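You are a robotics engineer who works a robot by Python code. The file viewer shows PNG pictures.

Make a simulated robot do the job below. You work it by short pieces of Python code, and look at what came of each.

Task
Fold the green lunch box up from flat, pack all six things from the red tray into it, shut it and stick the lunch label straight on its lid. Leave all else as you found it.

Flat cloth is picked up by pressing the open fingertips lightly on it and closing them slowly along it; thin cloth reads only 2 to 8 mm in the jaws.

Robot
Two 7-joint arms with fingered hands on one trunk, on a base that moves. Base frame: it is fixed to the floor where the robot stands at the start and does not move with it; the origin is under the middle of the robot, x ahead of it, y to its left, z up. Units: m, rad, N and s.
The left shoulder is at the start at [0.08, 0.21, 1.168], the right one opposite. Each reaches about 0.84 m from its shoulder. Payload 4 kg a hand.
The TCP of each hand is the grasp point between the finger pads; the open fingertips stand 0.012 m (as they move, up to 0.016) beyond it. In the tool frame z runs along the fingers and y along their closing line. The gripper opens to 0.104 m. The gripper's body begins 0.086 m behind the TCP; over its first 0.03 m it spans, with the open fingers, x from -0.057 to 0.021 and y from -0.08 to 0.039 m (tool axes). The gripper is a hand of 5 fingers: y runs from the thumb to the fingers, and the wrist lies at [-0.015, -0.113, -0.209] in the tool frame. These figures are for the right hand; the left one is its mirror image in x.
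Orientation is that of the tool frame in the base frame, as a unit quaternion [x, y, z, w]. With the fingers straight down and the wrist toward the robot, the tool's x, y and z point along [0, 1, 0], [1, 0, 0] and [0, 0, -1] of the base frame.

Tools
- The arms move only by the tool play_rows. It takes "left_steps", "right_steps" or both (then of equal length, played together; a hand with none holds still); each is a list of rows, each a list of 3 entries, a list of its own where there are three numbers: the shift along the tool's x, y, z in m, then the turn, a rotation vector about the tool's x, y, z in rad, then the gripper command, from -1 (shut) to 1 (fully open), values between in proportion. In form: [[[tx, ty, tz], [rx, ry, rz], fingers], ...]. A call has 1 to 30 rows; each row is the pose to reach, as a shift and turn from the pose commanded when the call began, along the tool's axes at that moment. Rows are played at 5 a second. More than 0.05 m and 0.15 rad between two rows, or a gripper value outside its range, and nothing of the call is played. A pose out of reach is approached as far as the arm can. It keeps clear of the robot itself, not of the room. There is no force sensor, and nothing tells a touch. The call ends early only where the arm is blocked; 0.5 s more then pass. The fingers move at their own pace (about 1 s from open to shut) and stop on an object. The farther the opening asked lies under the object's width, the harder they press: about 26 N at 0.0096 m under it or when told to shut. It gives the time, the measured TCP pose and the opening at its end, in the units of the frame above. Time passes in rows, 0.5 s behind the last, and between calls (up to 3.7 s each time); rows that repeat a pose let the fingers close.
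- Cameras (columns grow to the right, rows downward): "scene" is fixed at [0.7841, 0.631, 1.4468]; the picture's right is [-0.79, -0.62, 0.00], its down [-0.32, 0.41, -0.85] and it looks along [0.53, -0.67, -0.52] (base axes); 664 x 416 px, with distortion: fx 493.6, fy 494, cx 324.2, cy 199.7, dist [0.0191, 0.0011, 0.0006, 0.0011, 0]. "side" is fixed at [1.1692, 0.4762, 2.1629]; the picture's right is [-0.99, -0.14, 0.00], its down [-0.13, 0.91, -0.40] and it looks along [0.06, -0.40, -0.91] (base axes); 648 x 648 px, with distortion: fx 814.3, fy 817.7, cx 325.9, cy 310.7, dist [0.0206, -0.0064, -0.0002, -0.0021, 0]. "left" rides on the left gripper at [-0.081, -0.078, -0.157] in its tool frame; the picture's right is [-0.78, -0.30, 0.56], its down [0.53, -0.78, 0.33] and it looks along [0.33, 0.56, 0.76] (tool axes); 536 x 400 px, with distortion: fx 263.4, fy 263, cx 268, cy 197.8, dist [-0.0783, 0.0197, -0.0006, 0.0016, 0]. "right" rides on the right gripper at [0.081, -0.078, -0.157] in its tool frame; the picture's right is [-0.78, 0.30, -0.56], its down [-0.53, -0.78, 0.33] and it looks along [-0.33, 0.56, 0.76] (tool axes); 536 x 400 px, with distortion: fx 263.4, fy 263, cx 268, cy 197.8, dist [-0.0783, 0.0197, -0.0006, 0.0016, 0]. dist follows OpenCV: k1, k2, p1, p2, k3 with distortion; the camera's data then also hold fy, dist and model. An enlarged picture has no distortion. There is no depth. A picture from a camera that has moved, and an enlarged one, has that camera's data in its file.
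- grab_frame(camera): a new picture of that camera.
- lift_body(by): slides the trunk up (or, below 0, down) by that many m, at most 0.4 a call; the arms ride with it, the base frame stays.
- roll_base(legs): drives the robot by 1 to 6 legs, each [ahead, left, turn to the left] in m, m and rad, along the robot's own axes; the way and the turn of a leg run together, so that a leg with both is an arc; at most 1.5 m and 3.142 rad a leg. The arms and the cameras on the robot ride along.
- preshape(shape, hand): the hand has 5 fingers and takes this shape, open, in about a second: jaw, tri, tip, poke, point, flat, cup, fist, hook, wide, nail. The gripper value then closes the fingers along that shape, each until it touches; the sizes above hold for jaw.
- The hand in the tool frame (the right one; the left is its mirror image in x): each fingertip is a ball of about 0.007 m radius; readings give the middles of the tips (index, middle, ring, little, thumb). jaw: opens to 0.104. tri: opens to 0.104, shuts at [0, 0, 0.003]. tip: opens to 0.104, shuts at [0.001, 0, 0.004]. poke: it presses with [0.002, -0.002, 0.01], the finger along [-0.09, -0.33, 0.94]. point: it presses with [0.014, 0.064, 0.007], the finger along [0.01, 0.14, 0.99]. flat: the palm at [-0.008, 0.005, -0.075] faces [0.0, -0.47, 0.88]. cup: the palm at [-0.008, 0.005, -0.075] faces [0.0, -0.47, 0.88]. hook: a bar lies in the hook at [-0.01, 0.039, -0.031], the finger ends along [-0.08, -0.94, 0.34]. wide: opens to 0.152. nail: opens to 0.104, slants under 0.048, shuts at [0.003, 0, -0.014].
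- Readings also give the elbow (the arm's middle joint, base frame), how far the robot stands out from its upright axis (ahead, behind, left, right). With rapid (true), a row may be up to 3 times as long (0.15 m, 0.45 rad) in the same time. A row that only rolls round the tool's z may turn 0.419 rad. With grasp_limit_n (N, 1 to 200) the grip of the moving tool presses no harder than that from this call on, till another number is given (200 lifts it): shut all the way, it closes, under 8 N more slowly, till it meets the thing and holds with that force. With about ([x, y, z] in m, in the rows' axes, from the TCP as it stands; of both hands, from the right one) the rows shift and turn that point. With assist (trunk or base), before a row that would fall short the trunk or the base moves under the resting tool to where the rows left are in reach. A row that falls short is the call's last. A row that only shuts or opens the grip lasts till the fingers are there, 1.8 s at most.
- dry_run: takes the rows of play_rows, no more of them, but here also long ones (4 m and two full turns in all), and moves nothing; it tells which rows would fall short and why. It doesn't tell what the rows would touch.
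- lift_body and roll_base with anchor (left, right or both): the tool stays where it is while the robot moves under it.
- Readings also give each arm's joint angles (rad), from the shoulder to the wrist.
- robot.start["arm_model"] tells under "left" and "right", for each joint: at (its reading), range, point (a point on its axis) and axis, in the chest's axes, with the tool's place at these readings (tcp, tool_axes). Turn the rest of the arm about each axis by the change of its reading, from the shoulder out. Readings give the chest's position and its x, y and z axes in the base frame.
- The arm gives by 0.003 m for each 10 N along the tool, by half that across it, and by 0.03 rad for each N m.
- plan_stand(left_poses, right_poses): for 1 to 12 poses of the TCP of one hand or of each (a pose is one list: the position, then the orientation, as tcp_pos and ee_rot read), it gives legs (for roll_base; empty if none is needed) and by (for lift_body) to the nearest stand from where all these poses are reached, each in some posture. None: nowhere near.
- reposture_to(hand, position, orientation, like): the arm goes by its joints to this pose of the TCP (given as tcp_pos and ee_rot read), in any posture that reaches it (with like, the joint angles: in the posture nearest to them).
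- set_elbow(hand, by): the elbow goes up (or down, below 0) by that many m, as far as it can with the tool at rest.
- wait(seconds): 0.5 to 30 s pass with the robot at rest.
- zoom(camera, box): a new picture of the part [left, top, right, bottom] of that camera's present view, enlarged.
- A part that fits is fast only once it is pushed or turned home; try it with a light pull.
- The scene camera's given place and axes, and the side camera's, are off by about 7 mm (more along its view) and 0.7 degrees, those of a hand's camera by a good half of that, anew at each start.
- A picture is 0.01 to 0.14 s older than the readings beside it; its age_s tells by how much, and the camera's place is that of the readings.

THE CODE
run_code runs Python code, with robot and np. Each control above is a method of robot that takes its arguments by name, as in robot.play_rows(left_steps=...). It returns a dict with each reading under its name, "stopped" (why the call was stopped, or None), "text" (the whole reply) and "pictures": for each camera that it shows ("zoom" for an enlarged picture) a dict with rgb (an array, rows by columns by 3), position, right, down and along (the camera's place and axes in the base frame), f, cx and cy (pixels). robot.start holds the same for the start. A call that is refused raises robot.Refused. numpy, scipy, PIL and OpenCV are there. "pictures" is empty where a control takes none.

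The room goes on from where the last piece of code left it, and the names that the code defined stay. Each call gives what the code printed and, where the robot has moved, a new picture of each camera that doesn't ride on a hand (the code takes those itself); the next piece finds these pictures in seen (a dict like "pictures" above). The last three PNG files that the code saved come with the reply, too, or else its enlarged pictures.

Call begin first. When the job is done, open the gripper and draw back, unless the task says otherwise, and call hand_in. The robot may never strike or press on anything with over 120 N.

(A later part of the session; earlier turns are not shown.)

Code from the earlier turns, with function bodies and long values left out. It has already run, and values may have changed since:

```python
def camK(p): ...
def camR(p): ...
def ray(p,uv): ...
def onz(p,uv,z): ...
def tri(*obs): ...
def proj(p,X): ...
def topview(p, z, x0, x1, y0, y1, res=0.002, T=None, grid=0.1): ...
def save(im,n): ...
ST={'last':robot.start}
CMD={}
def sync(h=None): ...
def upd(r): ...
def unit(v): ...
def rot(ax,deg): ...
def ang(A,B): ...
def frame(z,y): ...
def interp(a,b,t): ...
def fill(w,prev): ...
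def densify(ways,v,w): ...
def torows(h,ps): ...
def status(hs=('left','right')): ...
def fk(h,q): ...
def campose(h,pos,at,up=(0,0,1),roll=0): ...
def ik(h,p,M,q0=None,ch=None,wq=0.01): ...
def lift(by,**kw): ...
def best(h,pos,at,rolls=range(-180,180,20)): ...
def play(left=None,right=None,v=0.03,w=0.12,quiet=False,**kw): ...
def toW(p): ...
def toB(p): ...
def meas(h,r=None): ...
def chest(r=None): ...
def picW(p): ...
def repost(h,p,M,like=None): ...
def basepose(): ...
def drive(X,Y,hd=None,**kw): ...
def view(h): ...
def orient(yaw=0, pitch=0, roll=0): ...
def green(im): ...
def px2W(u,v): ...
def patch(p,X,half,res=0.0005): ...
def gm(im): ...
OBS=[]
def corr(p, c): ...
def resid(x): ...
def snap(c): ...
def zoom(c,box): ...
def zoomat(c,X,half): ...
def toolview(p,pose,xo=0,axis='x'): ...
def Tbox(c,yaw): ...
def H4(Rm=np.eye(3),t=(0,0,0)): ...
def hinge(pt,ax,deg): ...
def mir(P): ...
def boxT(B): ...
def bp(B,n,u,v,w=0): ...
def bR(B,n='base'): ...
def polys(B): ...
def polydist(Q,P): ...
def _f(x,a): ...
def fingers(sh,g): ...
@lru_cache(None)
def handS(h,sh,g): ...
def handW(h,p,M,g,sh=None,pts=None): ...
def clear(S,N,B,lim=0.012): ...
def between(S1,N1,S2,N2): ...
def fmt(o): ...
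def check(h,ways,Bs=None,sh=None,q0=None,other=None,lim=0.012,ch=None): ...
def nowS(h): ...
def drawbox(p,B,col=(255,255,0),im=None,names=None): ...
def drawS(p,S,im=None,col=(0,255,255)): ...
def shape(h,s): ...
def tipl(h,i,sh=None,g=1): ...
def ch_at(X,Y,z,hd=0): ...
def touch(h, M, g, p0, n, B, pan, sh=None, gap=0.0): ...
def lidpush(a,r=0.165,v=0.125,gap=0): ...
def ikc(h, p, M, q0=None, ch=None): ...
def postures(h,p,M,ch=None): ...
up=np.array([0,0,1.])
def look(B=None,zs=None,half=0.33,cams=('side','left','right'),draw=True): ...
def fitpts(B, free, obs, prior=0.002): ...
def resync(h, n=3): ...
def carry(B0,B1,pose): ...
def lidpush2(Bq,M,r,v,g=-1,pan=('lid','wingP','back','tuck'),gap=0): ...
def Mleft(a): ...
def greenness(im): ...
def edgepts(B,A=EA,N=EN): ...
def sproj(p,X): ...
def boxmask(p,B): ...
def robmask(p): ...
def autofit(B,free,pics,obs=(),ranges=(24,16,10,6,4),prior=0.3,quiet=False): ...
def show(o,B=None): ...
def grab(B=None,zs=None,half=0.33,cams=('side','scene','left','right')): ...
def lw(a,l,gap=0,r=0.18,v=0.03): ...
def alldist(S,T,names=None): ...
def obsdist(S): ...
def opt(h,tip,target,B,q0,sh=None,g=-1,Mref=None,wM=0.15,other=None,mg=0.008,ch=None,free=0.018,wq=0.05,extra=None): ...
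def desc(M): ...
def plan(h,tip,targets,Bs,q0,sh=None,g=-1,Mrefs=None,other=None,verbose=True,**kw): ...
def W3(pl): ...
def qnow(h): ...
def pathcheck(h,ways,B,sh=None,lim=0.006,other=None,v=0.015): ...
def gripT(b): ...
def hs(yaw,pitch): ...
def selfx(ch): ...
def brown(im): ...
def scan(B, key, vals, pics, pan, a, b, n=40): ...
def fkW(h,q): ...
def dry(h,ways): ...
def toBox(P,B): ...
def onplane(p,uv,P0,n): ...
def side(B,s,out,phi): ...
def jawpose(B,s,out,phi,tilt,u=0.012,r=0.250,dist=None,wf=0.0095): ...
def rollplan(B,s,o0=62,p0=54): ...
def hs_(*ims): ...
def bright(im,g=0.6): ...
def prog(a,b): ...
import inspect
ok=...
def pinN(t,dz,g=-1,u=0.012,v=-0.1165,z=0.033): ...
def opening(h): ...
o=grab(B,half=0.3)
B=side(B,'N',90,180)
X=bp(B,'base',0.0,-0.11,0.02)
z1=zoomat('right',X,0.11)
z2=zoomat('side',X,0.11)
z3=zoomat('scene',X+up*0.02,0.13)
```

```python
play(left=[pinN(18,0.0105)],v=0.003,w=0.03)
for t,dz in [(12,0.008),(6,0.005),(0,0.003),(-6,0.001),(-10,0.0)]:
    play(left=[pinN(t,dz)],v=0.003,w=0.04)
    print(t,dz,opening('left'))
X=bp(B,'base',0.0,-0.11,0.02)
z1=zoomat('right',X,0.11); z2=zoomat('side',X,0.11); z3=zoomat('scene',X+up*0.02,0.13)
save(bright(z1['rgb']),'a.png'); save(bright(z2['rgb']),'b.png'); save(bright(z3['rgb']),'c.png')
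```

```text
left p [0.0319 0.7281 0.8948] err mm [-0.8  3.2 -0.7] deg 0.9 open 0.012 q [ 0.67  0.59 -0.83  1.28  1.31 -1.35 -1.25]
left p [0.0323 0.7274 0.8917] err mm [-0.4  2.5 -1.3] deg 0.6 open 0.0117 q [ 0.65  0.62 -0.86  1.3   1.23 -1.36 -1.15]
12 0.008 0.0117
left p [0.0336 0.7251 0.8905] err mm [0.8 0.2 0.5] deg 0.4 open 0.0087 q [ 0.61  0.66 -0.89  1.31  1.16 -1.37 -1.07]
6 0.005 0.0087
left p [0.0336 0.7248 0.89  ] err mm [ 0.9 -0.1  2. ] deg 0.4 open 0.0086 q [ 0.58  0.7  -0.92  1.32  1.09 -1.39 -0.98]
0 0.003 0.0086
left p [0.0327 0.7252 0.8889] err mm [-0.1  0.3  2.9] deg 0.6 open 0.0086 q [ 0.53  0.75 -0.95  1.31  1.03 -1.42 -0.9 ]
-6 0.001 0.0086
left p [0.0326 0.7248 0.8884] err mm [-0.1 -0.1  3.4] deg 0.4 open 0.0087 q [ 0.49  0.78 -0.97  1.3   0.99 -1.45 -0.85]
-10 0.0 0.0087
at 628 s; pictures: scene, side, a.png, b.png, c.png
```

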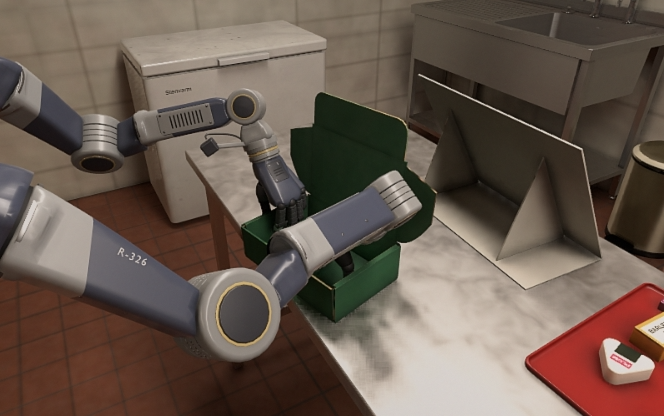

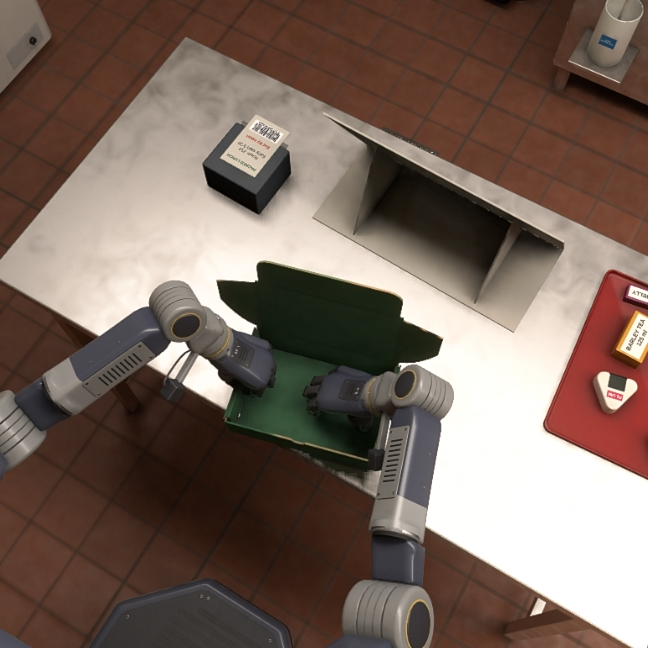

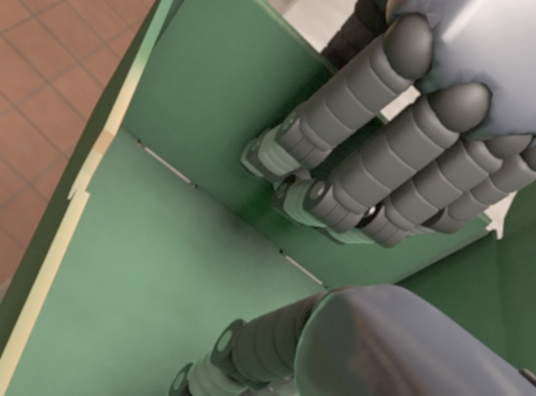

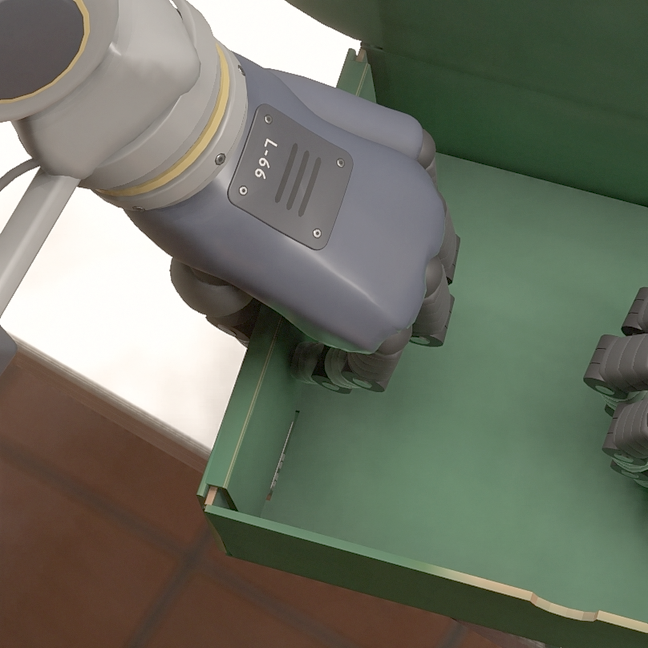

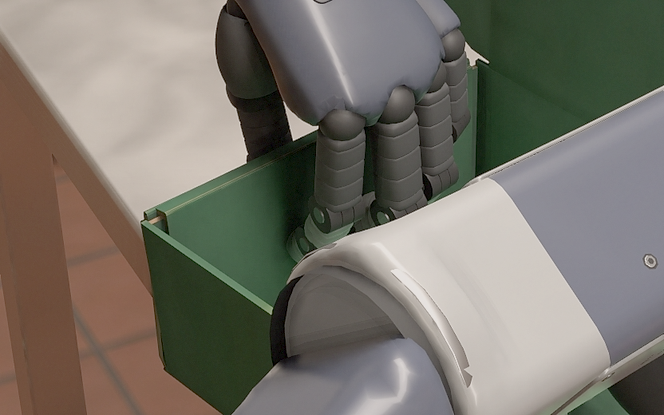

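```python
play(left=[pinN(-10,0.002,g=-0.85),pinN(-10,0.003,g=-0.75),pinN(-10,0.003,g=-0.65),pinN(-8,0.003,g=-0.5),pinN(-4,0.003,g=-0.35),pinN(0,0.003,g=-0.2)],v=0.003,w=0.04)
robot.wait(seconds=1)
X=bp(B,'base',0.0,-0.11,0.02)
z1=zoomat('right',X,0.11); z2=zoomat('side',X,0.11); z3=zoomat('scene',X+up*0.02,0.13)
save(bright(z1['rgb']),'a.png'); save(bright(z2['rgb']),'b.png'); save(bright(z3['rgb']),'c.png')
```

```text
left p [0.033  0.7242 0.8907] err mm [ 0.2 -0.7  2.7] deg 0.4 open 0.0399 q [ 0.56  0.7  -0.91  1.32  1.08 -1.4  -0.98]
at 631 s; pictures: scene, side, a.png, b.png, c.png
```

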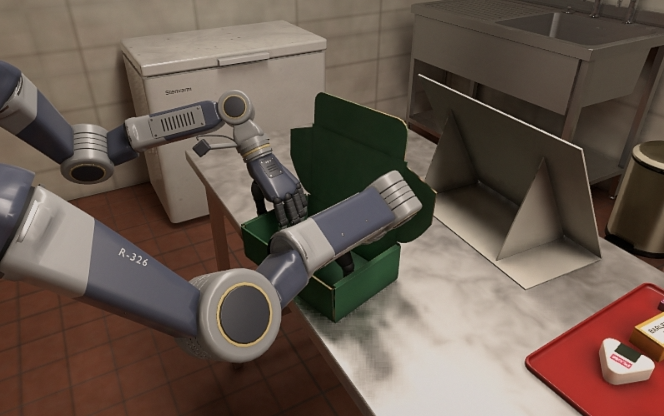

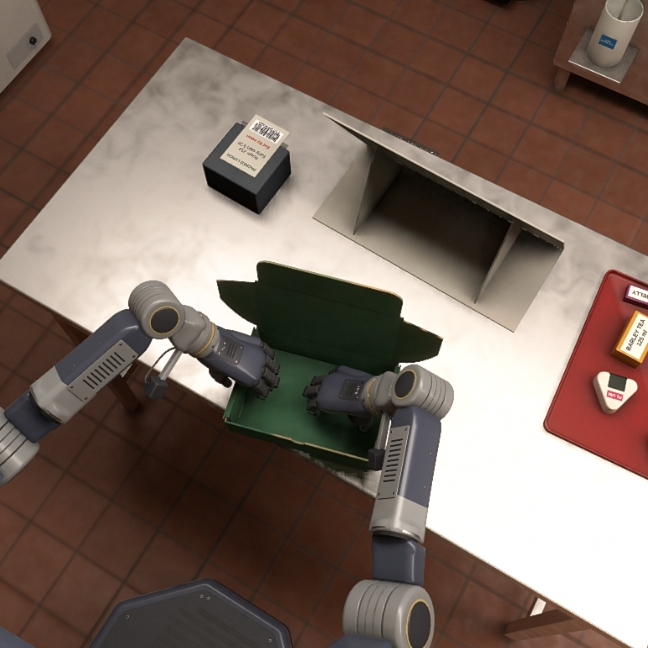

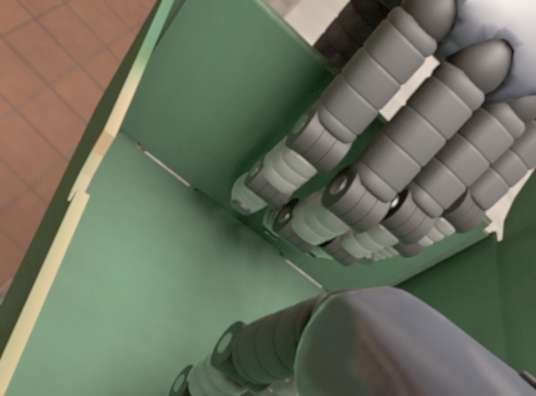

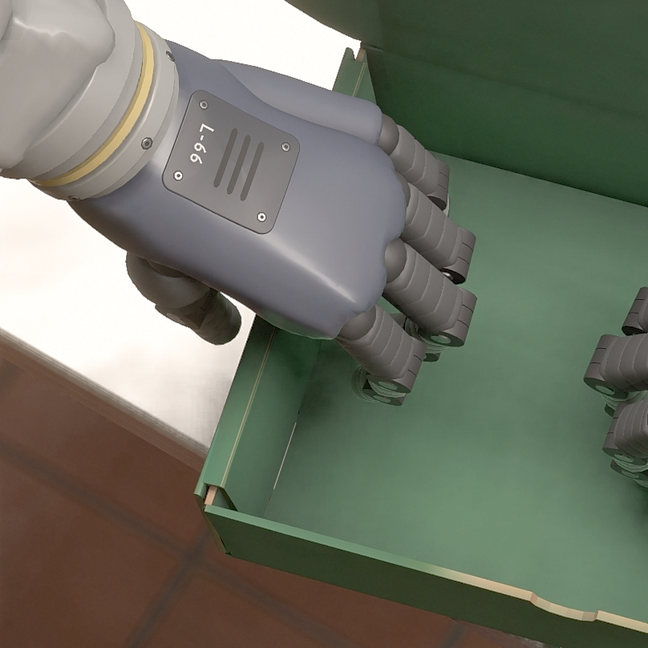

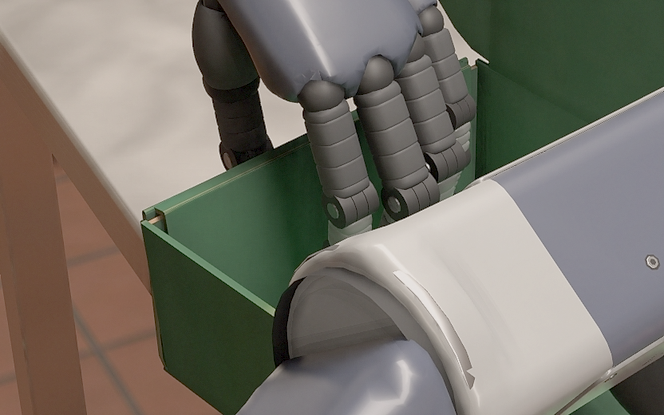

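```python
B=dict(B,outN=90,strN=92,innN=88)
p,M,g=CMD['right']
play(right=[(p+up*0.012,M,g)],v=0.004)
play(right=[(p+up*0.10,M,g)],v=0.02)
o=grab(B,half=0.3)
B=autofit(B,['x','y','yaw','back','front'],o,ranges=(10,8,6,4))
bu=boxT(B)['base'][:3,0]; bv=boxT(B)['base'][:3,1]
def pin(s,t,dz,g=-1,u=0.012,z=0.040,Bx=None):
    Bx=Bx or B
    t=np.radians(t); sg=1 if s=='P' else -1
    y=np.array([0,-sg*np.cos(t),np.sin(t)]); zz=np.array([0,-sg*np.sin(t),-np.cos(t)])
    T=boxT(Bx)['base']; return (bp(Bx,'base',u,sg*0.1165,z+dz),T[:3,:3]@frame(zz,y),g)
wr=[pin('P',0,0.065,-0.2),pin('P',0,0,-0.2)]
pathcheck('right',wr,B,'jaw',other=nowS('left'))
show(o,B)
print(ST['last']['text'])
```

```text
right p [0.0731 0.5665 0.8704] err mm [-0.2 -0.2  1.4] deg 0.2 open 0.0661 q [ 0.2   0.93 -0.78  0.77  1.26 -1.46 -1.48]
right p [0.0709 0.5652 0.958 ] err mm [-2.5 -1.5  1. ] deg 0.1 open 0.0671 q [ 0.25  1.02 -0.77  0.96  1.29 -1.61 -1.3 ]
x=0.0760 y=0.6118 yaw=-165.2(0.1) back=88.0(0.1) front=86.6(0.2) | n [99, 109, 90, 222] med 1.05
path right clear  q_end [ 0.3  1.1 -0.8  0.6  1.3 -1.6 -1.7]
time_s: 633.7
left_tcp_pos: [1.3673, 0.0707, 0.8903]
left_ee_rot: [-0.658, 0.753, 0.004, 0.001]
left_opening: 0.0402
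left_shape: jaw
left_fingertips: [[-0.006, 0.0265, 0.0039], [0.0108, 0.0285, 0.004], [0.0271, 0.0277, 0.0006], [0.0435, 0.031, -0.0132], [0.0004, -0.0279, 0.0027]]
left_joint angles: [0.565, 0.698, -0.909, 1.325, 1.082, -1.4, -0.974]
left_elbow: [1.6779, 0.2538, 1.0206]
right_tcp_pos: [1.2061, 0.0975, 0.958]
right_ee_rot: [0.78, 0.625, 0.005, 0.005]
right_opening: 0.0671
right_shape: jaw
right_fingertips: [[0.0054, 0.0412, 0.0037], [-0.0103, 0.0409, 0.0039], [-0.027, 0.0409, -0.0009], [-0.042, 0.0432, -0.0137], [-0.0002, -0.0407, 0.0029]]
right_joint angles: [0.246, 1.021, -0.768, 0.956, 1.293, -1.607, -1.295]
right_elbow: [1.0848, 0.4055, 1.097]
right joints allow a turn about the tool's z of: [2.793, -0.873]
trunk travel left (down, up): [-0.638, 0.202]
robot x, y, heading: [1.4672, 0.5871, -1.965]
stands out: [0.637, 0.27, 0.392, 0.356]
chest position: [1.4688, 0.5821, 1.2621]
chest axes: [[-0.3842, -0.9233, -0.0032], [0.9233, -0.3842, -0.0001], [-0.0011, -0.003, 1.0]]
at 634 s; pictures: scene, side, a.png, b.png, c.png
```

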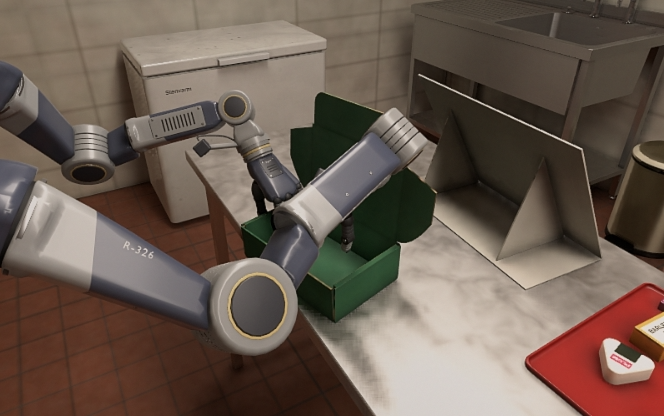

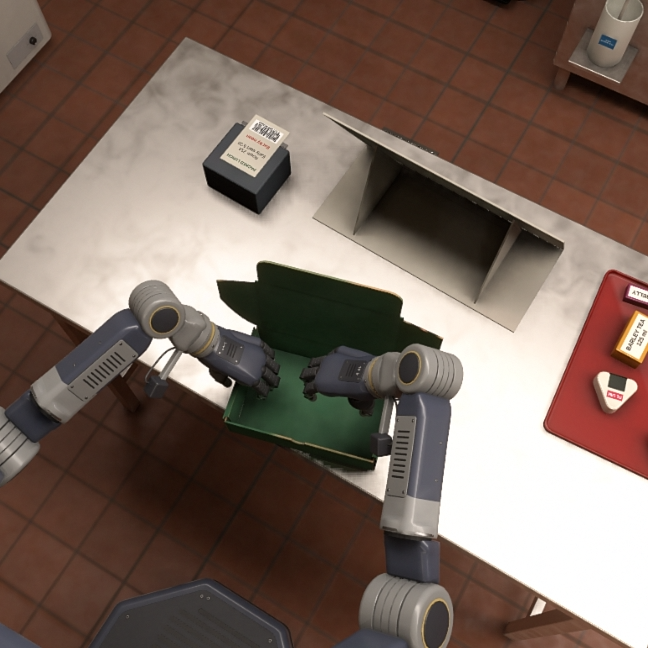

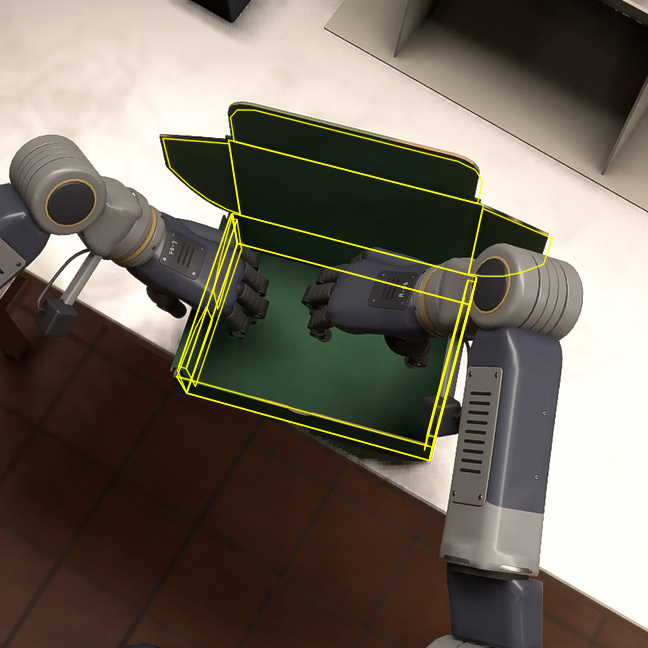

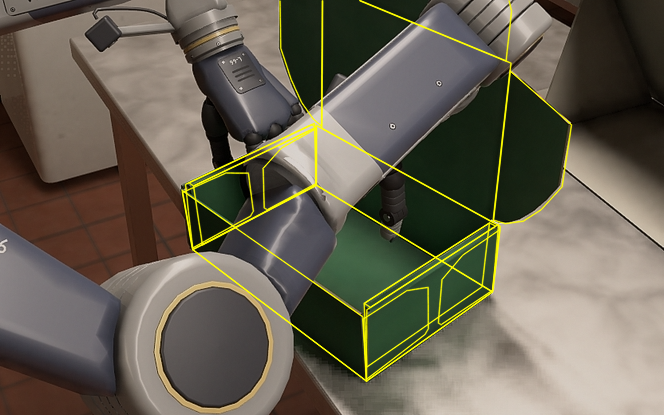

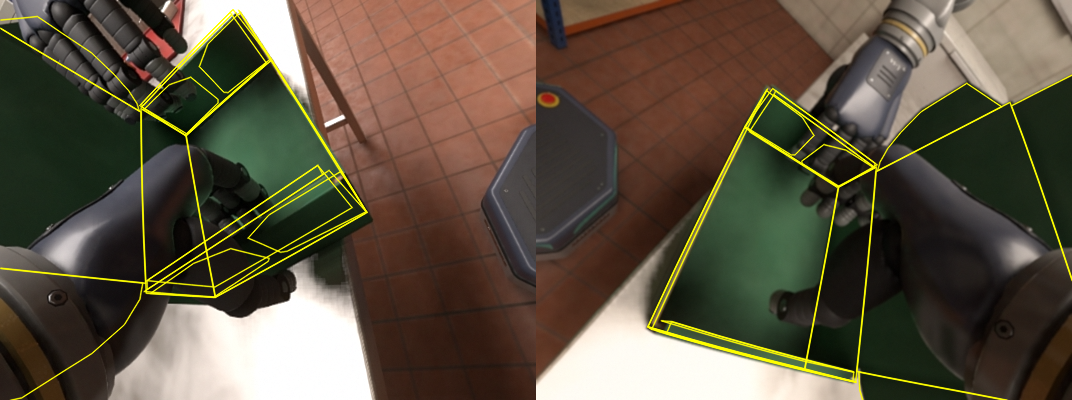

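```python
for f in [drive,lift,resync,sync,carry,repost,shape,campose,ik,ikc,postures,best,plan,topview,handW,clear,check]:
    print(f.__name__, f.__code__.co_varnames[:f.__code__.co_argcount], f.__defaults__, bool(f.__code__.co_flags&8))
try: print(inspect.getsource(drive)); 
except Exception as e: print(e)
B['y']=0.614
r=upd(robot.roll_base(legs=[[0.10,0,0]],anchor='both')); print(r['stopped']); print(basepose())
status()
resync(['left','right'])
status()
```

```text
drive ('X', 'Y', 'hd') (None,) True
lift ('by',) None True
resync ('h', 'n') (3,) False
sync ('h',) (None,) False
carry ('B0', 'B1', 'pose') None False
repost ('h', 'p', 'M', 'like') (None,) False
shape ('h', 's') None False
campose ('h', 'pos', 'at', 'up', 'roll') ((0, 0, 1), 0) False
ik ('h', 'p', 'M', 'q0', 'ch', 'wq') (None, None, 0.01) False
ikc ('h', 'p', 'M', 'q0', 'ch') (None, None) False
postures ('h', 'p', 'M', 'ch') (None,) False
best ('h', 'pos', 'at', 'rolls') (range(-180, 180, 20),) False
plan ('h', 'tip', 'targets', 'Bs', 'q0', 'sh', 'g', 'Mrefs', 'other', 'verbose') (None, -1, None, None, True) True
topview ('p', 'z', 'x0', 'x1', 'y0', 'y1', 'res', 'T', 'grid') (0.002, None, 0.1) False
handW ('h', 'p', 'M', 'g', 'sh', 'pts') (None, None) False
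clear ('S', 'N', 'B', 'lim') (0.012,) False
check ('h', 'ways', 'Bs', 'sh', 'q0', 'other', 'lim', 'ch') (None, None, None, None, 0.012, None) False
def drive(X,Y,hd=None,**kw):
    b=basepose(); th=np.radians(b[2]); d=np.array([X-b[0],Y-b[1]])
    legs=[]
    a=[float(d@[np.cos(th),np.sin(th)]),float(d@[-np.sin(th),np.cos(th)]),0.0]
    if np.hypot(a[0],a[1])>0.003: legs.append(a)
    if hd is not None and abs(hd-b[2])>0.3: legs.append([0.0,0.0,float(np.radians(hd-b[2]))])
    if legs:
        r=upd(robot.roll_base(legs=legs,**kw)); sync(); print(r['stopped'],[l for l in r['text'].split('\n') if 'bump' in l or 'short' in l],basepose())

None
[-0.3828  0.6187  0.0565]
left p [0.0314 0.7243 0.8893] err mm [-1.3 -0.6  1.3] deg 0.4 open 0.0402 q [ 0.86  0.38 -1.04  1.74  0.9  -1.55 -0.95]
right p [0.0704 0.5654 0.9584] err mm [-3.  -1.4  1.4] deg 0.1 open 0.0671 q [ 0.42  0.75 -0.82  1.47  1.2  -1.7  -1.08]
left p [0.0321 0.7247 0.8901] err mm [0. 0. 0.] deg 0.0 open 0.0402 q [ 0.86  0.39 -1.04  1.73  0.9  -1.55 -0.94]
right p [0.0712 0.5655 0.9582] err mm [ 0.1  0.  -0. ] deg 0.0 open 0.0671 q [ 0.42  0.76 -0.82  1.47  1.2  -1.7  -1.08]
at 638 s; pictures: scene, side
```

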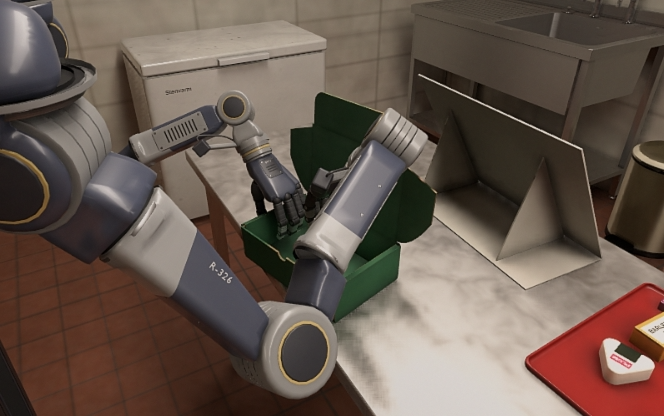

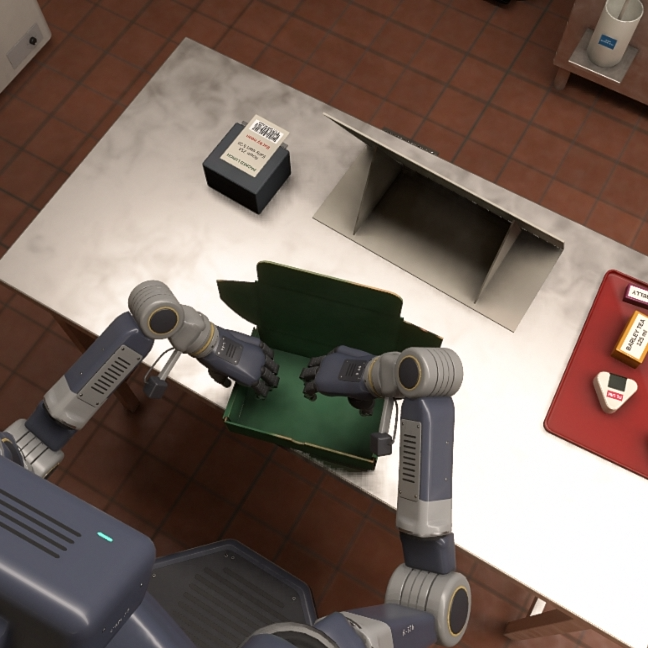

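```python
wr=[pin('P',0,0.065,-0.2),pin('P',0,0,-0.2)]
pathcheck('right',wr,B,'jaw',other=nowS('left'))
play(right=wr[:1],v=0.02); play(right=wr[1:],left=[pin('N',0,0,-0.2)],v=0.012)
B1=dict(B,x=0.11,y=0.56,yaw=-180)
for h,s in (('left','N'),('right','P')):
    w=pin(s,0,0.006,-1,Bx=B1); q,e,a,pts=ik(h,w[0],w[1],qnow(h)); print(h,np.round(q,2),e,a)
z2=zoomat('side',bp(B,'base',0,0,0.05),0.2); save(bright(z2['rgb']),'a.png')
save(hs_([bright(snap('left')['rgb']),bright(snap('right')['rgb'])]) if False else np.hstack([bright(snap('left')['rgb']),bright(snap('right')['rgb'])]),'b.png')
```

```text
path right clear  q_end [ 0.5  0.7 -0.8  1.2  1.2 -1.7 -1.4]
right p [0.0944 0.4984 0.9593] err mm [0.2 0.1 2.3] deg 0.3 open 0.041 q [ 0.51  0.83 -0.78  1.34  1.25 -1.81 -1.31]
left p [0.034  0.7239 0.8905] err mm [-0.6  0.3 -1.5] deg 0.3 open 0.0402 q [ 0.84  0.4  -1.04  1.73  0.91 -1.55 -0.94]
right p [0.094  0.4988 0.8921] err mm [-0.1  0.5  0.1] deg 0.3 open 0.0421 q [ 0.52  0.73 -0.83  1.24  1.17 -1.7  -1.44]
left [ 0.46  0.72 -0.93  1.34  1.14 -1.48 -1.07] 4.431828610411066e-06 0.0015505070246810307
right [ 0.67  0.67 -0.78  1.32  1.11 -1.7  -1.34] 1.0384877335510586e-06 0.00039548430258938246
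at 642 s; pictures: scene, side, a.png, b.png
```

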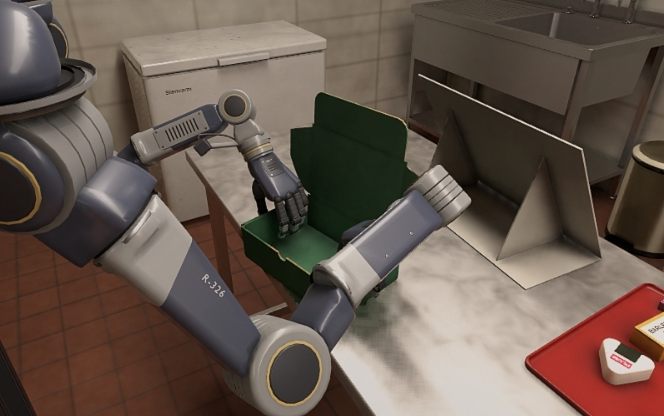

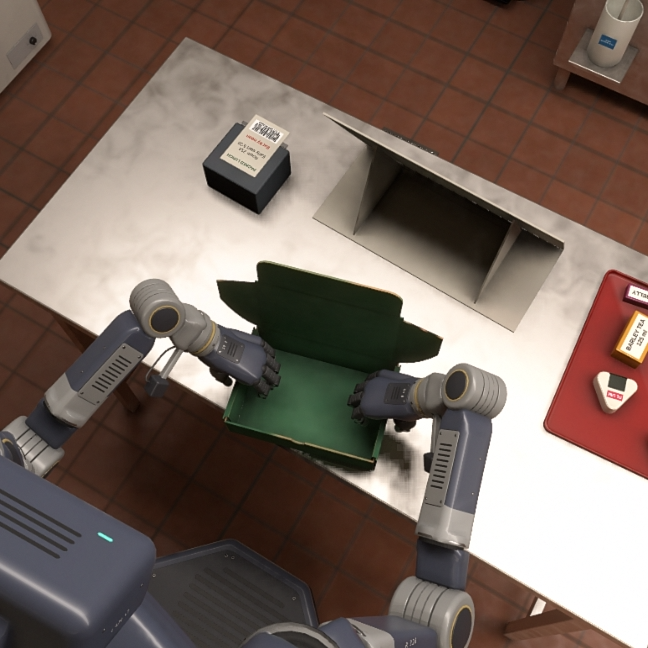

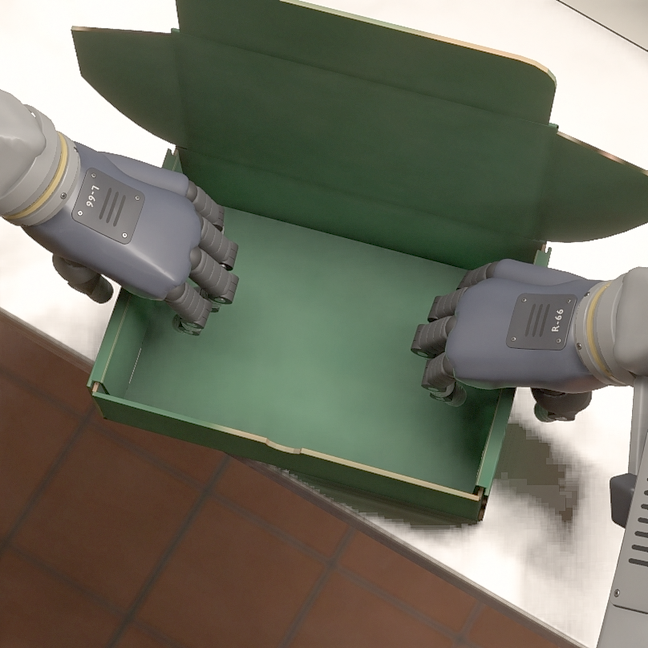

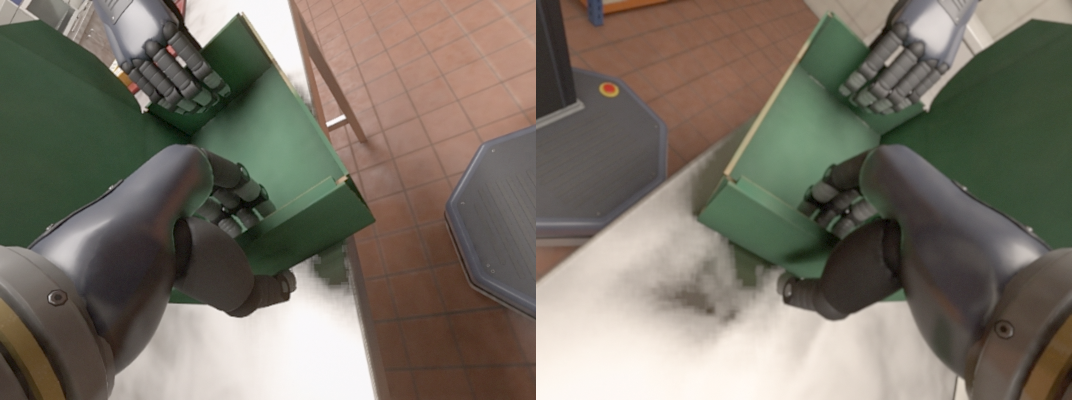

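```python
def both(Bx,dz,g): return dict(left=[pin('N',0,dz,g,Bx=Bx)],right=[pin('P',0,dz,g,Bx=Bx)])
play(**both(B,0,-0.6),grasp_limit_n=9,quiet=True); play(**both(B,0,-1),grasp_limit_n=9); play(**both(B,0,-1),quiet=True)
print(opening('left'),opening('right'))
play(**both(B,0.005,-1),v=0.002,quiet=True)
L=[];R=[]
for f in np.linspace(0,1,13)[1:]:
    s=f*f*(3-2*f); Bx=dict(B,**{k:B[k]+(B1[k]-B[k])*s for k in ('x','y','yaw')})
    L.append(pin('N',0,0.005,-1,Bx=Bx)); R.append(pin('P',0,0.005,-1,Bx=Bx))
ok=play(left=L,right=R,v=0.015)
if ok:
    play(**both(B1,-0.0005,-1),v=0.002)
    play(**both(B1,0,-0.7),quiet=True); play(**both(B1,0,-0.2),grasp_limit_n=200,quiet=True)
    play(**both(B1,0.09,-0.2),v=0.015)
    B=B1
    o=grab(B,half=0.3)
    B=autofit(B,['x','y','yaw','back','front'],o,ranges=(10,8,6,4))
    show(o,B)
```

```text
left p [0.0342 0.7234 0.8908] err mm [-0.4 -0.1 -1.2] deg 0.2 open 0.0026 q [ 0.84  0.4  -1.04  1.73  0.9  -1.55 -0.93]
right p [0.0947 0.5    0.8921] err mm [0.6 1.7 0.1] deg 0.3 open 0.0044 q [ 0.52  0.73 -0.83  1.24  1.18 -1.7  -1.45]
0.0031 0.0045
Traceback (most recent call last):
  File "code126", line 8, in <module>
    L.append(pin('N',0,0.005,-1,Bx=Bx)); R.append(pin('P',0,0.005,-1,Bx=Bx))
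             ~~~^^^^^^^^^^^^^^^^^^^^^^
  File "code123", line 12, in pin
    T=boxT(Bx)['base']; return (bp(Bx,'base',u,sg*0.1165,z+dz),T[:3,:3]@frame(zz,y),g)
      ~~~~^^^^
  File "code5", line 17, in rot
    def rot(ax,deg): return R.from_rotvec(unit(ax)*np.radians(deg)).as_matrix()
                            ^^^^^^^^^^^^^
AttributeError: 'list' object has no attribute 'from_rotvec'
at 646 s; pictures: scene, side
```

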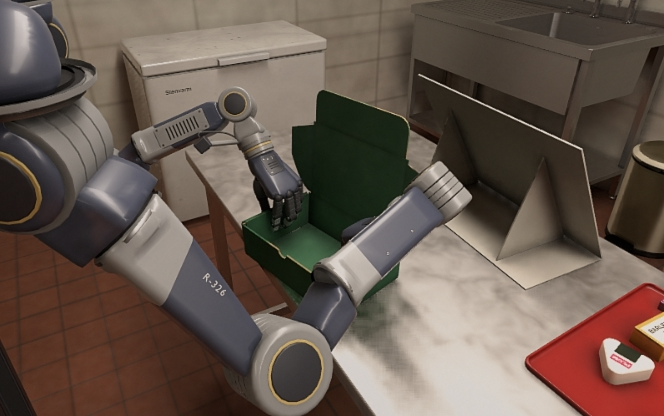

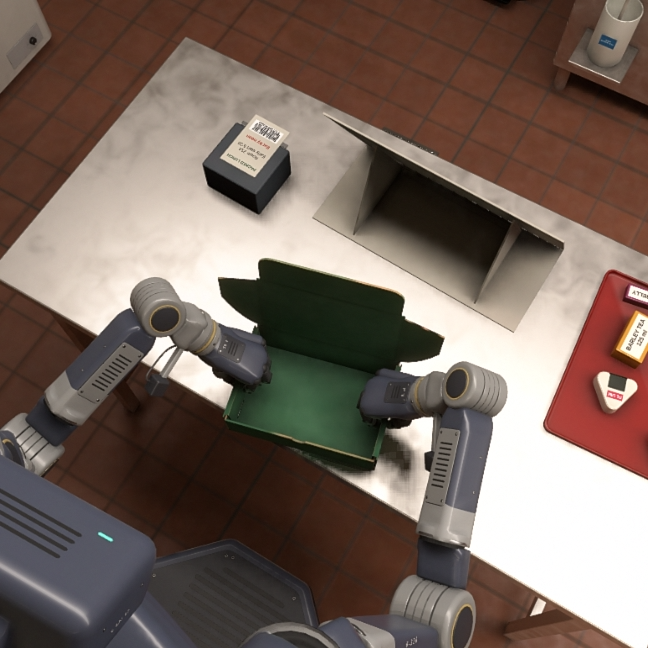

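```python
from scipy.spatial.transform import Rotation as R
import types
used=set()
def names(c):
    s=set(c.co_names)
    for k in c.co_consts:
        if isinstance(k,types.CodeType): s|=names(k)
    return s
G=dict(globals())
for k,f in G.items():
    if isinstance(f,types.FunctionType) and f.__code__.co_filename.startswith('code'): used|=names(f.__code__)
print(sorted(k for k in used if k in G and not isinstance(G[k],types.FunctionType)))
wl_=[];wr_=[]
for f in np.linspace(0,1,13)[1:]:
    s=f*f*(3-2*f); Bx=dict(B,**{k:B[k]+(B1[k]-B[k])*s for k in ('x','y','yaw')})
    wl_.append(pin('N',0,0.005,-1,Bx=Bx)); wr_.append(pin('P',0,0.005,-1,Bx=Bx))
ok=play(left=wl_,right=wr_,v=0.015)
if ok:
    play(**both(B1,-0.0005,-1),v=0.002)
    play(**both(B1,0,-0.7),quiet=True); play(**both(B1,0,-0.2),grasp_limit_n=200,quiet=True)
    play(**both(B1,0.09,-0.2),v=0.015)
    B=B1
    o=grab(B,half=0.3)
    B=autofit(B,['x','y','yaw','back','front'],o,ranges=(10,8,6,4))
    show(o,B)
```

```text
['ALL', 'AM', 'B', 'CAM', 'CC', 'CMD', 'CN', 'DOWN', 'Image', 'Ml', 'OBS', 'PAN', 'R', 'SCP', 'SDP', 'ST', 'TH', 'WO', 'WR', 'cv2', 'extra', 'feat', 'np', 'r_', 'robot', 'types', 'x']
left p [0.098  0.6746 0.8967] err mm [-0.  -1.9 -0.3] deg 0.3 open 0.0028 q [ 0.47  0.72 -0.95  1.35  1.15 -1.47 -1.08]
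right p [0.097  0.4434 0.8961] err mm [-1.  -0.1 -0.9] deg 0.4 open 0.0042 q [ 0.68  0.67 -0.8   1.33  1.13 -1.69 -1.34]
left p [0.099  0.6763 0.8901] err mm [ 1.  -0.2 -1.4] deg 0.3 open 0.0028 q [ 0.47  0.71 -0.95  1.34  1.14 -1.46 -1.09]
right p [0.0981 0.4445 0.8922] err mm [0.1 1.  0.7] deg 0.4 open 0.0043 q [ 0.68  0.67 -0.8   1.32  1.12 -1.68 -1.35]
left p [0.0975 0.6746 0.9815] err mm [-0.5 -1.9 -0.5] deg 0.2 open 0.0417 q [ 0.46  0.86 -0.89  1.46  1.24 -1.6  -0.9 ]
right p [0.098  0.4437 0.9838] err mm [-0.   0.2  1.8] deg 0.0 open 0.0394 q [ 0.65  0.81 -0.71  1.44  1.22 -1.84 -1.15]
x=0.1107 y=0.5586 yaw=-179.6(0.1) back=87.8(0.1) front=88.9(0.2) | n [202, 135, 206, 243] med 1.45
at 654 s; pictures: scene, side, a.png, b.png, c.png
```

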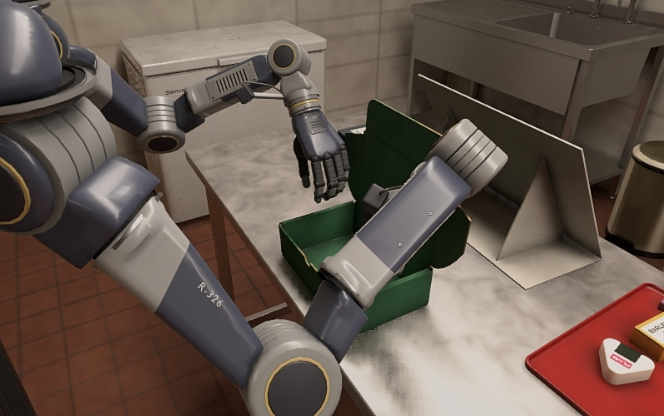

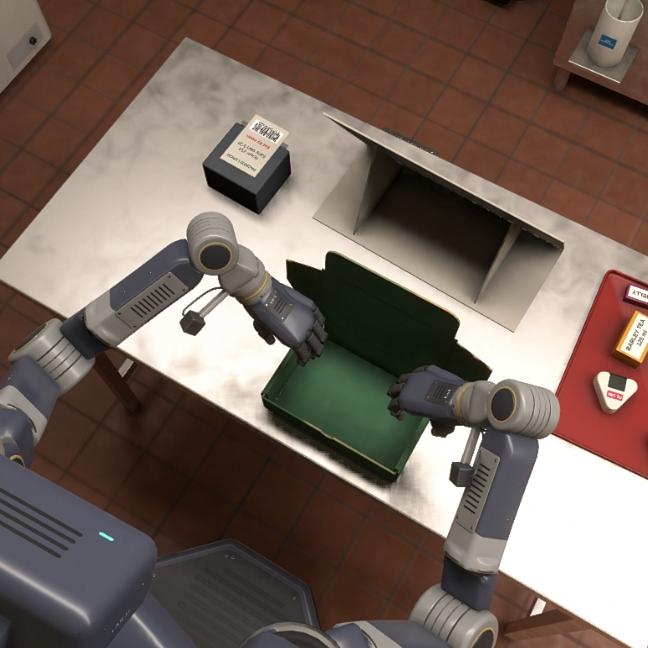

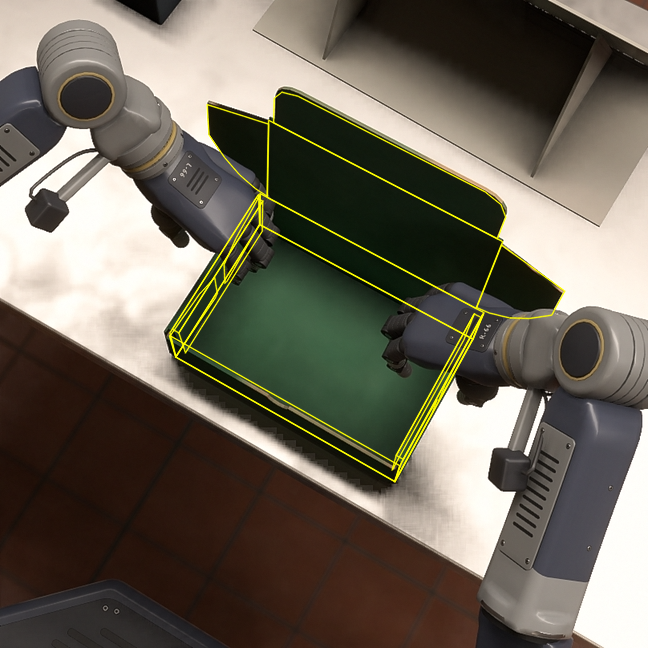

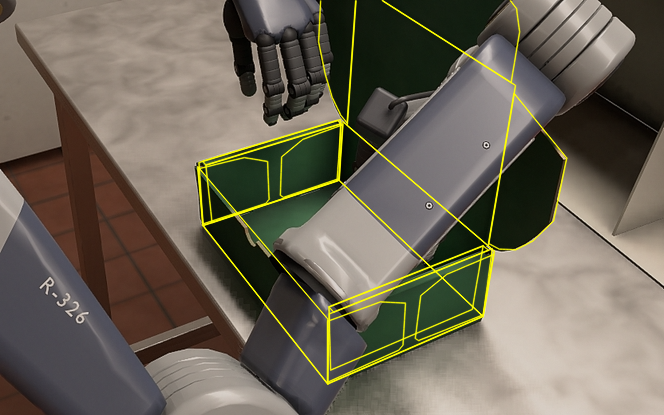

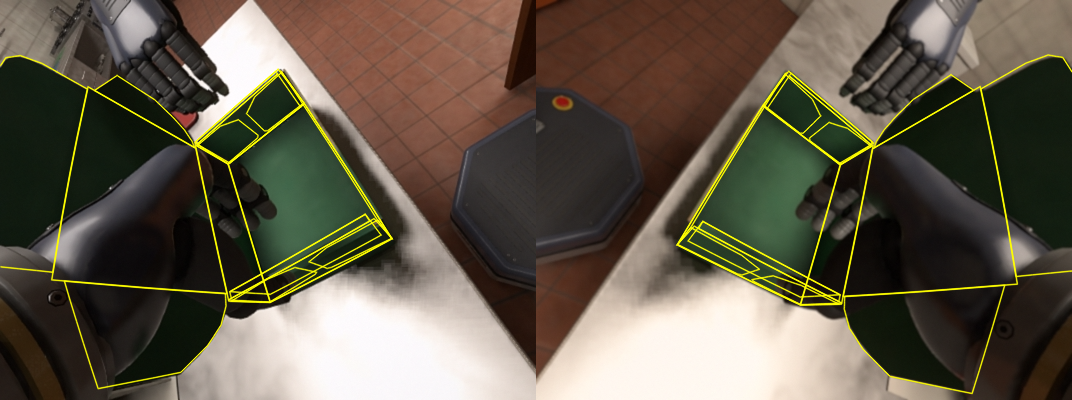

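```python
print(OBS)
pl_=[(np.array([0.04,0.72,1.03]),orient(-80,0,0),0.0),(np.array([-0.12,0.93,1.05]),orient(-50,0,0),0.0)]
pr_=[(np.array([0.06,0.40,1.03]),orient(75,0,0),0.5),(np.array([0.04,0.33,1.05]),orient(20,0,0),1.0)]
print(np.round(CMD['left'][1],2),np.round(orient(-80,0,0),2))
a=pathcheck('left',pl_,B,'jaw'); b=pathcheck('right',pr_,B,'jaw')
if a and b:
    if play(left=pl_,right=pr_,v=0.03):
        drive(-0.25,0.44,0)
        resync(['left','right']); status()
        print(ST['last']['text'])
        save(np.hstack([bright(snap('left')['rgb']),snap('right')['rgb']]),'a.png')
```

```text
0.    ])), (5, 14, array([369.5517,  24.5044]), array([-0.001 , -0.0005,  0.    ])), (5, 16, array([487.3151,  57.5672]), array([-0.001,  0.002,  0.   ])), (5, 17, array([377.5262, 310.2882]), array([0.003, 0.003, 0.   ])), (6, 0, array([207.4499, 356.9901]), array([ 0.0005, -0.001 ,  0.    ])), (6, 1, array([288.6797, 371.8833]), array([ 0.0015, -0.0005,  0.    ])), (6, 2, array([234.5819,  87.9911]), array([-0.0045,  0.    ,  0.    ])), (6, 3, array([295.9825,  74.249 ]), array([-0.002 ,  0.0015,  0.    ])), (6, 7, array([279.3003, 142.7149]), array([-0.002 ,  0.0005,  0.    ])), (6, 10, array([204.1782, 128.1187]), array([-0.0035, -0.0005,  0.    ])), (6, 12, array([327.5745,  98.8998]), array([-0.002 ,  0.0015,  0.    ])), (6, 14, array([228.0634, 118.0175]), array([-0.004,  0.   ,  0.   ])), (6, 16, array([299.4413, 105.1685]), array([-0.002 ,  0.0015,  0.    ])), (6, 17, array([343.8141, 267.8985]), array([ 0.    , -0.0005,  0.    ])), (7, 2, array([400.1184, 101.122 ]), array([-0.004 ,  0.0015,  0.    ])), (7, 3, array([467.5963, 118.4521]), array([-0.0025,  0.0025,  0.    ])), (7, 4, array([300.4851, 215.6674]), array([0.0005, 0.0005, 0.    ])), (7, 5, array([341.5856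, 241.8261]), array([0.0005, 0.0015, 0.    ])), (7, 6, array([375.9418, 141.0751]), array([-0.002,  0.   ,  0.   ])), (7, 7, array([416.0829, 155.8419]), array([-0.0015,  0.0015,  0.    ])), (7, 8, array([300.2129, 154.9749]), array([-0.001, -0.002,  0.   ])), (7, 10, array([352.6297, 112.8401]), array([-0.003 , -0.0005,  0.    ])), (7, 11, array([365.2757, 322.7466]), array([0.0005, 0.002 , 0.    ])), (7, 12, array([488.9177, 149.703 ]), array([-0.0025,  0.003 ,  0.    ])), (7, 14, array([379.7101, 116.6329]), array([-0.004,  0.   ,  0.   ])), (7, 16, array([456.0295, 140.3994]), array([-0.0025,  0.0025,  0.    ])), (7, 17, array([414.0983, 287.7565]), array([0.0005, 0.0025, 0.    ])), (8, 2, array([497.8462, 124.4937]), array([-0.0025,  0.0025,  0.    ])), (8, 6, array([397.0456, 156.0569]), array([-0.0005,  0.0025,  0.    ])), (8, 7, array([412.1797, 202.6534]), array([0.    , 0.0035, 0.    ])), (8, 8, array([315.4753, 122.2023]), array([0.001, 0.001, 0.   ])), (8, 10, array([420.7091, 105.8068]), array([-0.0015,  0.002 ,  0.    ])), (8, 14, array([442.2369, 129.5079]), array([-0.002 ,  0.0025,  0.    ])), (8, 16, array([484.8287, 221.3284]), array([-0.001,  0.004,  0.   ])), (9, 3, array([227.8621, 264.2482]), array([-0.0005,  0.008 ,  0.    ])), (9, 4, array([64.2792, 39.5996]), array([-0.005 ,  0.0055,  0.    ])), (9, 6, array([192.0837, 148.9025]), array([-0.0045,  0.0065,  0.    ])), (9, 7, array([157.8088, 187.1517]), array([-0.0035,  0.006 ,  0.    ])), (9, 8, array([175.3797,  61.818 ]), array([-0.007 ,  0.0065,  0.    ])), (9, 10, array([251.9723, 136.5121]), array([-0.006,  0.009,  0.   ])), (9, 12, array([161.3963, 273.5384]), array([-0.0025,  0.007 ,  0.    ])), (9, 14, array([240.8651, 164.5108]), array([-0.0055,  0.0085,  0.    ])), (9, 16, array([183.7347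, 239.9819]), array([-0.0025,  0.0075,  0.    ])), (10, 4, array([200.3357,  82.5896]), array([-0.0025,  0.0045,  0.    ])), (10, 5, array([142.4937,  90.3607]), array([-0.002 ,  0.0045,  0.    ])), (10, 6, array([262.799 , 229.6717]), array([-0.002,  0.005,  0.   ])), (10, 7, array([211.9112, 255.6149]), array([-0.0015,  0.0045,  0.    ])), (10, 8, array([284.3101, 139.7717]), array([-0.004 ,  0.0055,  0.    ])), (10, 9, array([238.8348,  41.9766]), array([-0.005,  0.004,  0.   ])), (10, 11, array([39.0695, 42.3824]), array([-0.0025,  0.0035,  0.    ])), (10, 12, array([167.9181, 356.122 ]), array([-0.0005,  0.005 ,  0.    ])), (10, 13, array([204.2192,  35.5635]), array([-0.004 ,  0.0035,  0.    ])), (10, 15, array([89.1645, 39.1553]), array([-0.002,  0.003,  0.   ])), (10, 17, array([ 39.7689, 107.2605]), array([-0.002 ,  0.0025,  0.    ])), (11, 0, array([327.5189, 105.7872]), array([-0.0075,  0.0015,  0.    ])), (11, 1, array([271.3724,  80.7263]), array([-0.0035,  0.001 ,  0.    ])), (11, 2, array([293.0332, 375.98  ]), array([-0.004,  0.006,  0.   ])), (11, 3, array([205.0241, 365.4798]), array([0.0005, 0.005 , 0.    ])), (11, 5, array([270.8986, 144.5307]), array([-0.0045,  0.0035,  0.    ])), (11, 7, array([246.1582, 263.4418]), array([-0.003,  0.004,  0.   ])), (11, 11, array([236.3812,  97.5107]), array([-0.0035,  0.0015,  0.    ])), (11, 12, array([174.7871, 302.4846]), array([-0.0015,  0.005 ,  0.    ])), (11, 15, array([260.5791, 106.754 ]), array([-0.004,  0.001,  0.   ])), (11, 17, array([214.5411, 125.6957]), array([-0.004, -0.001,  0.   ])), (12, 0, array([167.9705, 101.2541]), array([-0.007,  0.002,  0.   ])), (12, 1, array([103.0619, 109.3392]), array([-0.0045,  0.0005,  0.    ])), (12, 3, array([197.0281, 365.77  ]), array([-0.0015,  0.004 ,  0.    ])),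 (12, 6, array([226.1721, 230.1339]), array([-0.0035,  0.004 ,  0.    ])), (12, 7, array([175.0851, 248.736 ]), array([-0.0035,  0.0035,  0.    ])), (12, 8, array([247.3149, 168.4491]), array([-0.006 ,  0.0045,  0.    ])), (12, 9, array([208.4627, 118.345 ]), array([-0.0075,  0.0035,  0.    ])), (12, 11, array([ 76.1241, 135.3661]), array([-0.0045,  0.002 ,  0.    ])), (12, 12, array([121.5406, 329.9712]), array([-0.0025,  0.0045,  0.    ])), (12, 13, array([182.0997, 118.8174]), array([-0.007 ,  0.0025,  0.    ])), (12, 15, array([105.2675, 130.4771]), array([-0.0045,  0.001 ,  0.    ])), (12, 16, array([166.6063, 307.3959]), array([-0.002,  0.005,  0.   ])), (12, 17, array([ 67.4459, 164.7165]), array([-0.0045,  0.    ,  0.    ])), (13, 0, array([ 78.2578, 103.952 ]), array([-0.0025,  0.0045,  0.    ])), (13, 4, array([155.708 , 148.0018]), array([-0.001,  0.005,  0.   ])), (13, 5, array([128.8466, 188.2036]), array([-0.001 ,  0.0045,  0.    ])), (13, 8, array([242.1722, 131.3901]), array([-0.002,  0.006,  0.   ])), (13, 9, array([148.2297,  99.2828]), array([-0.0035,  0.005 ,  0.    ])), (13, 11, array([ 36.6087, 222.9947]), array([-0.001 ,  0.0035,  0.    ])), (13, 13, array([123.8058, 116.993 ]), array([-0.003 ,  0.0045,  0.    ])), (13, 15, array([ 61.4489, 190.5151]), array([-0.001 ,  0.0035,  0.    ])), (13, 17, array([ 83.3077, 260.4387]), array([-0.001 ,  0.0025,  0.    ]))]
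[[ 1.  0.  0.]
 [ 0. -1.  0.]
 [ 0.  0. -1.]] [[ 0.98  0.17  0.  ]
 [ 0.17 -0.98  0.  ]
 [ 0.    0.   -1.  ]]
path left clear  q_end [ 1.8  0.7 -1.   2.2  1.6 -2.  -0.7]
path right clear  q_end [ 1.   0.6 -0.5  2.1  0.8 -1.9 -0.2]
left p [-0.1197  0.929   1.0473] err mm [ 0.3 -1.  -2.7] deg 0.2 open 0.0516 q [ 1.87  0.71 -1.    2.22  1.57 -1.98 -0.7 ]
right p [0.0391 0.3304 1.0502] err mm [-0.9  0.4  0.2] deg 0.2 open 0.103 q [ 1.21  0.72 -0.84  2.07  0.93 -1.77 -0.12]
None [] [-0.2503  0.4399 -0.1727]
left p [0.0173 0.7482 1.0479] err mm [-0.1  0.1  0. ] deg 0.0 open 0.0516 q [ 1.86  0.72 -1.    2.22  1.57 -1.98 -0.7 ]
right p [0.1727 0.1485 1.0506] err mm [-0.1  0.1  0.1] deg 0.0 open 0.103 q [ 1.21  0.72 -0.84  2.07  0.93 -1.77 -0.12]
time_s: 660.5
left_tcp_pos: [1.3956, 0.0763, 1.0479]
left_ee_rot: [0.804, -0.595, 0.001, 0.0]
left_opening: 0.0516
left_shape: jaw
left_fingertips: [[-0.0061, 0.0327, 0.0036], [0.0103, 0.034, 0.0041], [0.0282, 0.0336, -0.0002], [0.0432, 0.0355, -0.0122], [-0.0001, -0.0338, 0.0028]]
left_joint angles: [1.864, 0.716, -0.997, 2.222, 1.567, -1.976, -0.696]
left_elbow: [1.5691, 0.2831, 1.0281]
right_tcp_pos: [0.7824, 0.1644, 1.0506]
right_ee_rot: [1.0, -0.024, 0.0, 0.001]
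right_opening: 0.103
right_shape: jaw
right_fingertips: [[0.0061, 0.0568, 0.0046], [-0.0111, 0.0589, 0.0042], [-0.0274, 0.0597, -0.0001], [-0.0422, 0.054, -0.0176], [-0.0002, -0.0601, 0.0017]]
right_joint angles: [1.206, 0.717, -0.838, 2.068, 0.932, -1.77, -0.12]
right_elbow: [0.8027, 0.4671, 1.0264]
trunk travel left (down, up): [-0.637, 0.203]
robot x, y, heading: [1.2145, 0.4422, -1.97]
stands out: [0.499, 0.27, 0.459, 0.459]
chest position: [1.2126, 0.4389, 1.2621]
chest axes: [[-0.3856, -0.9227, -0.0013], [0.9227, -0.3856, -0.0001], [-0.0005, -0.0013, 1.0]]
at 660 s; pictures: scene, side, a.png
```

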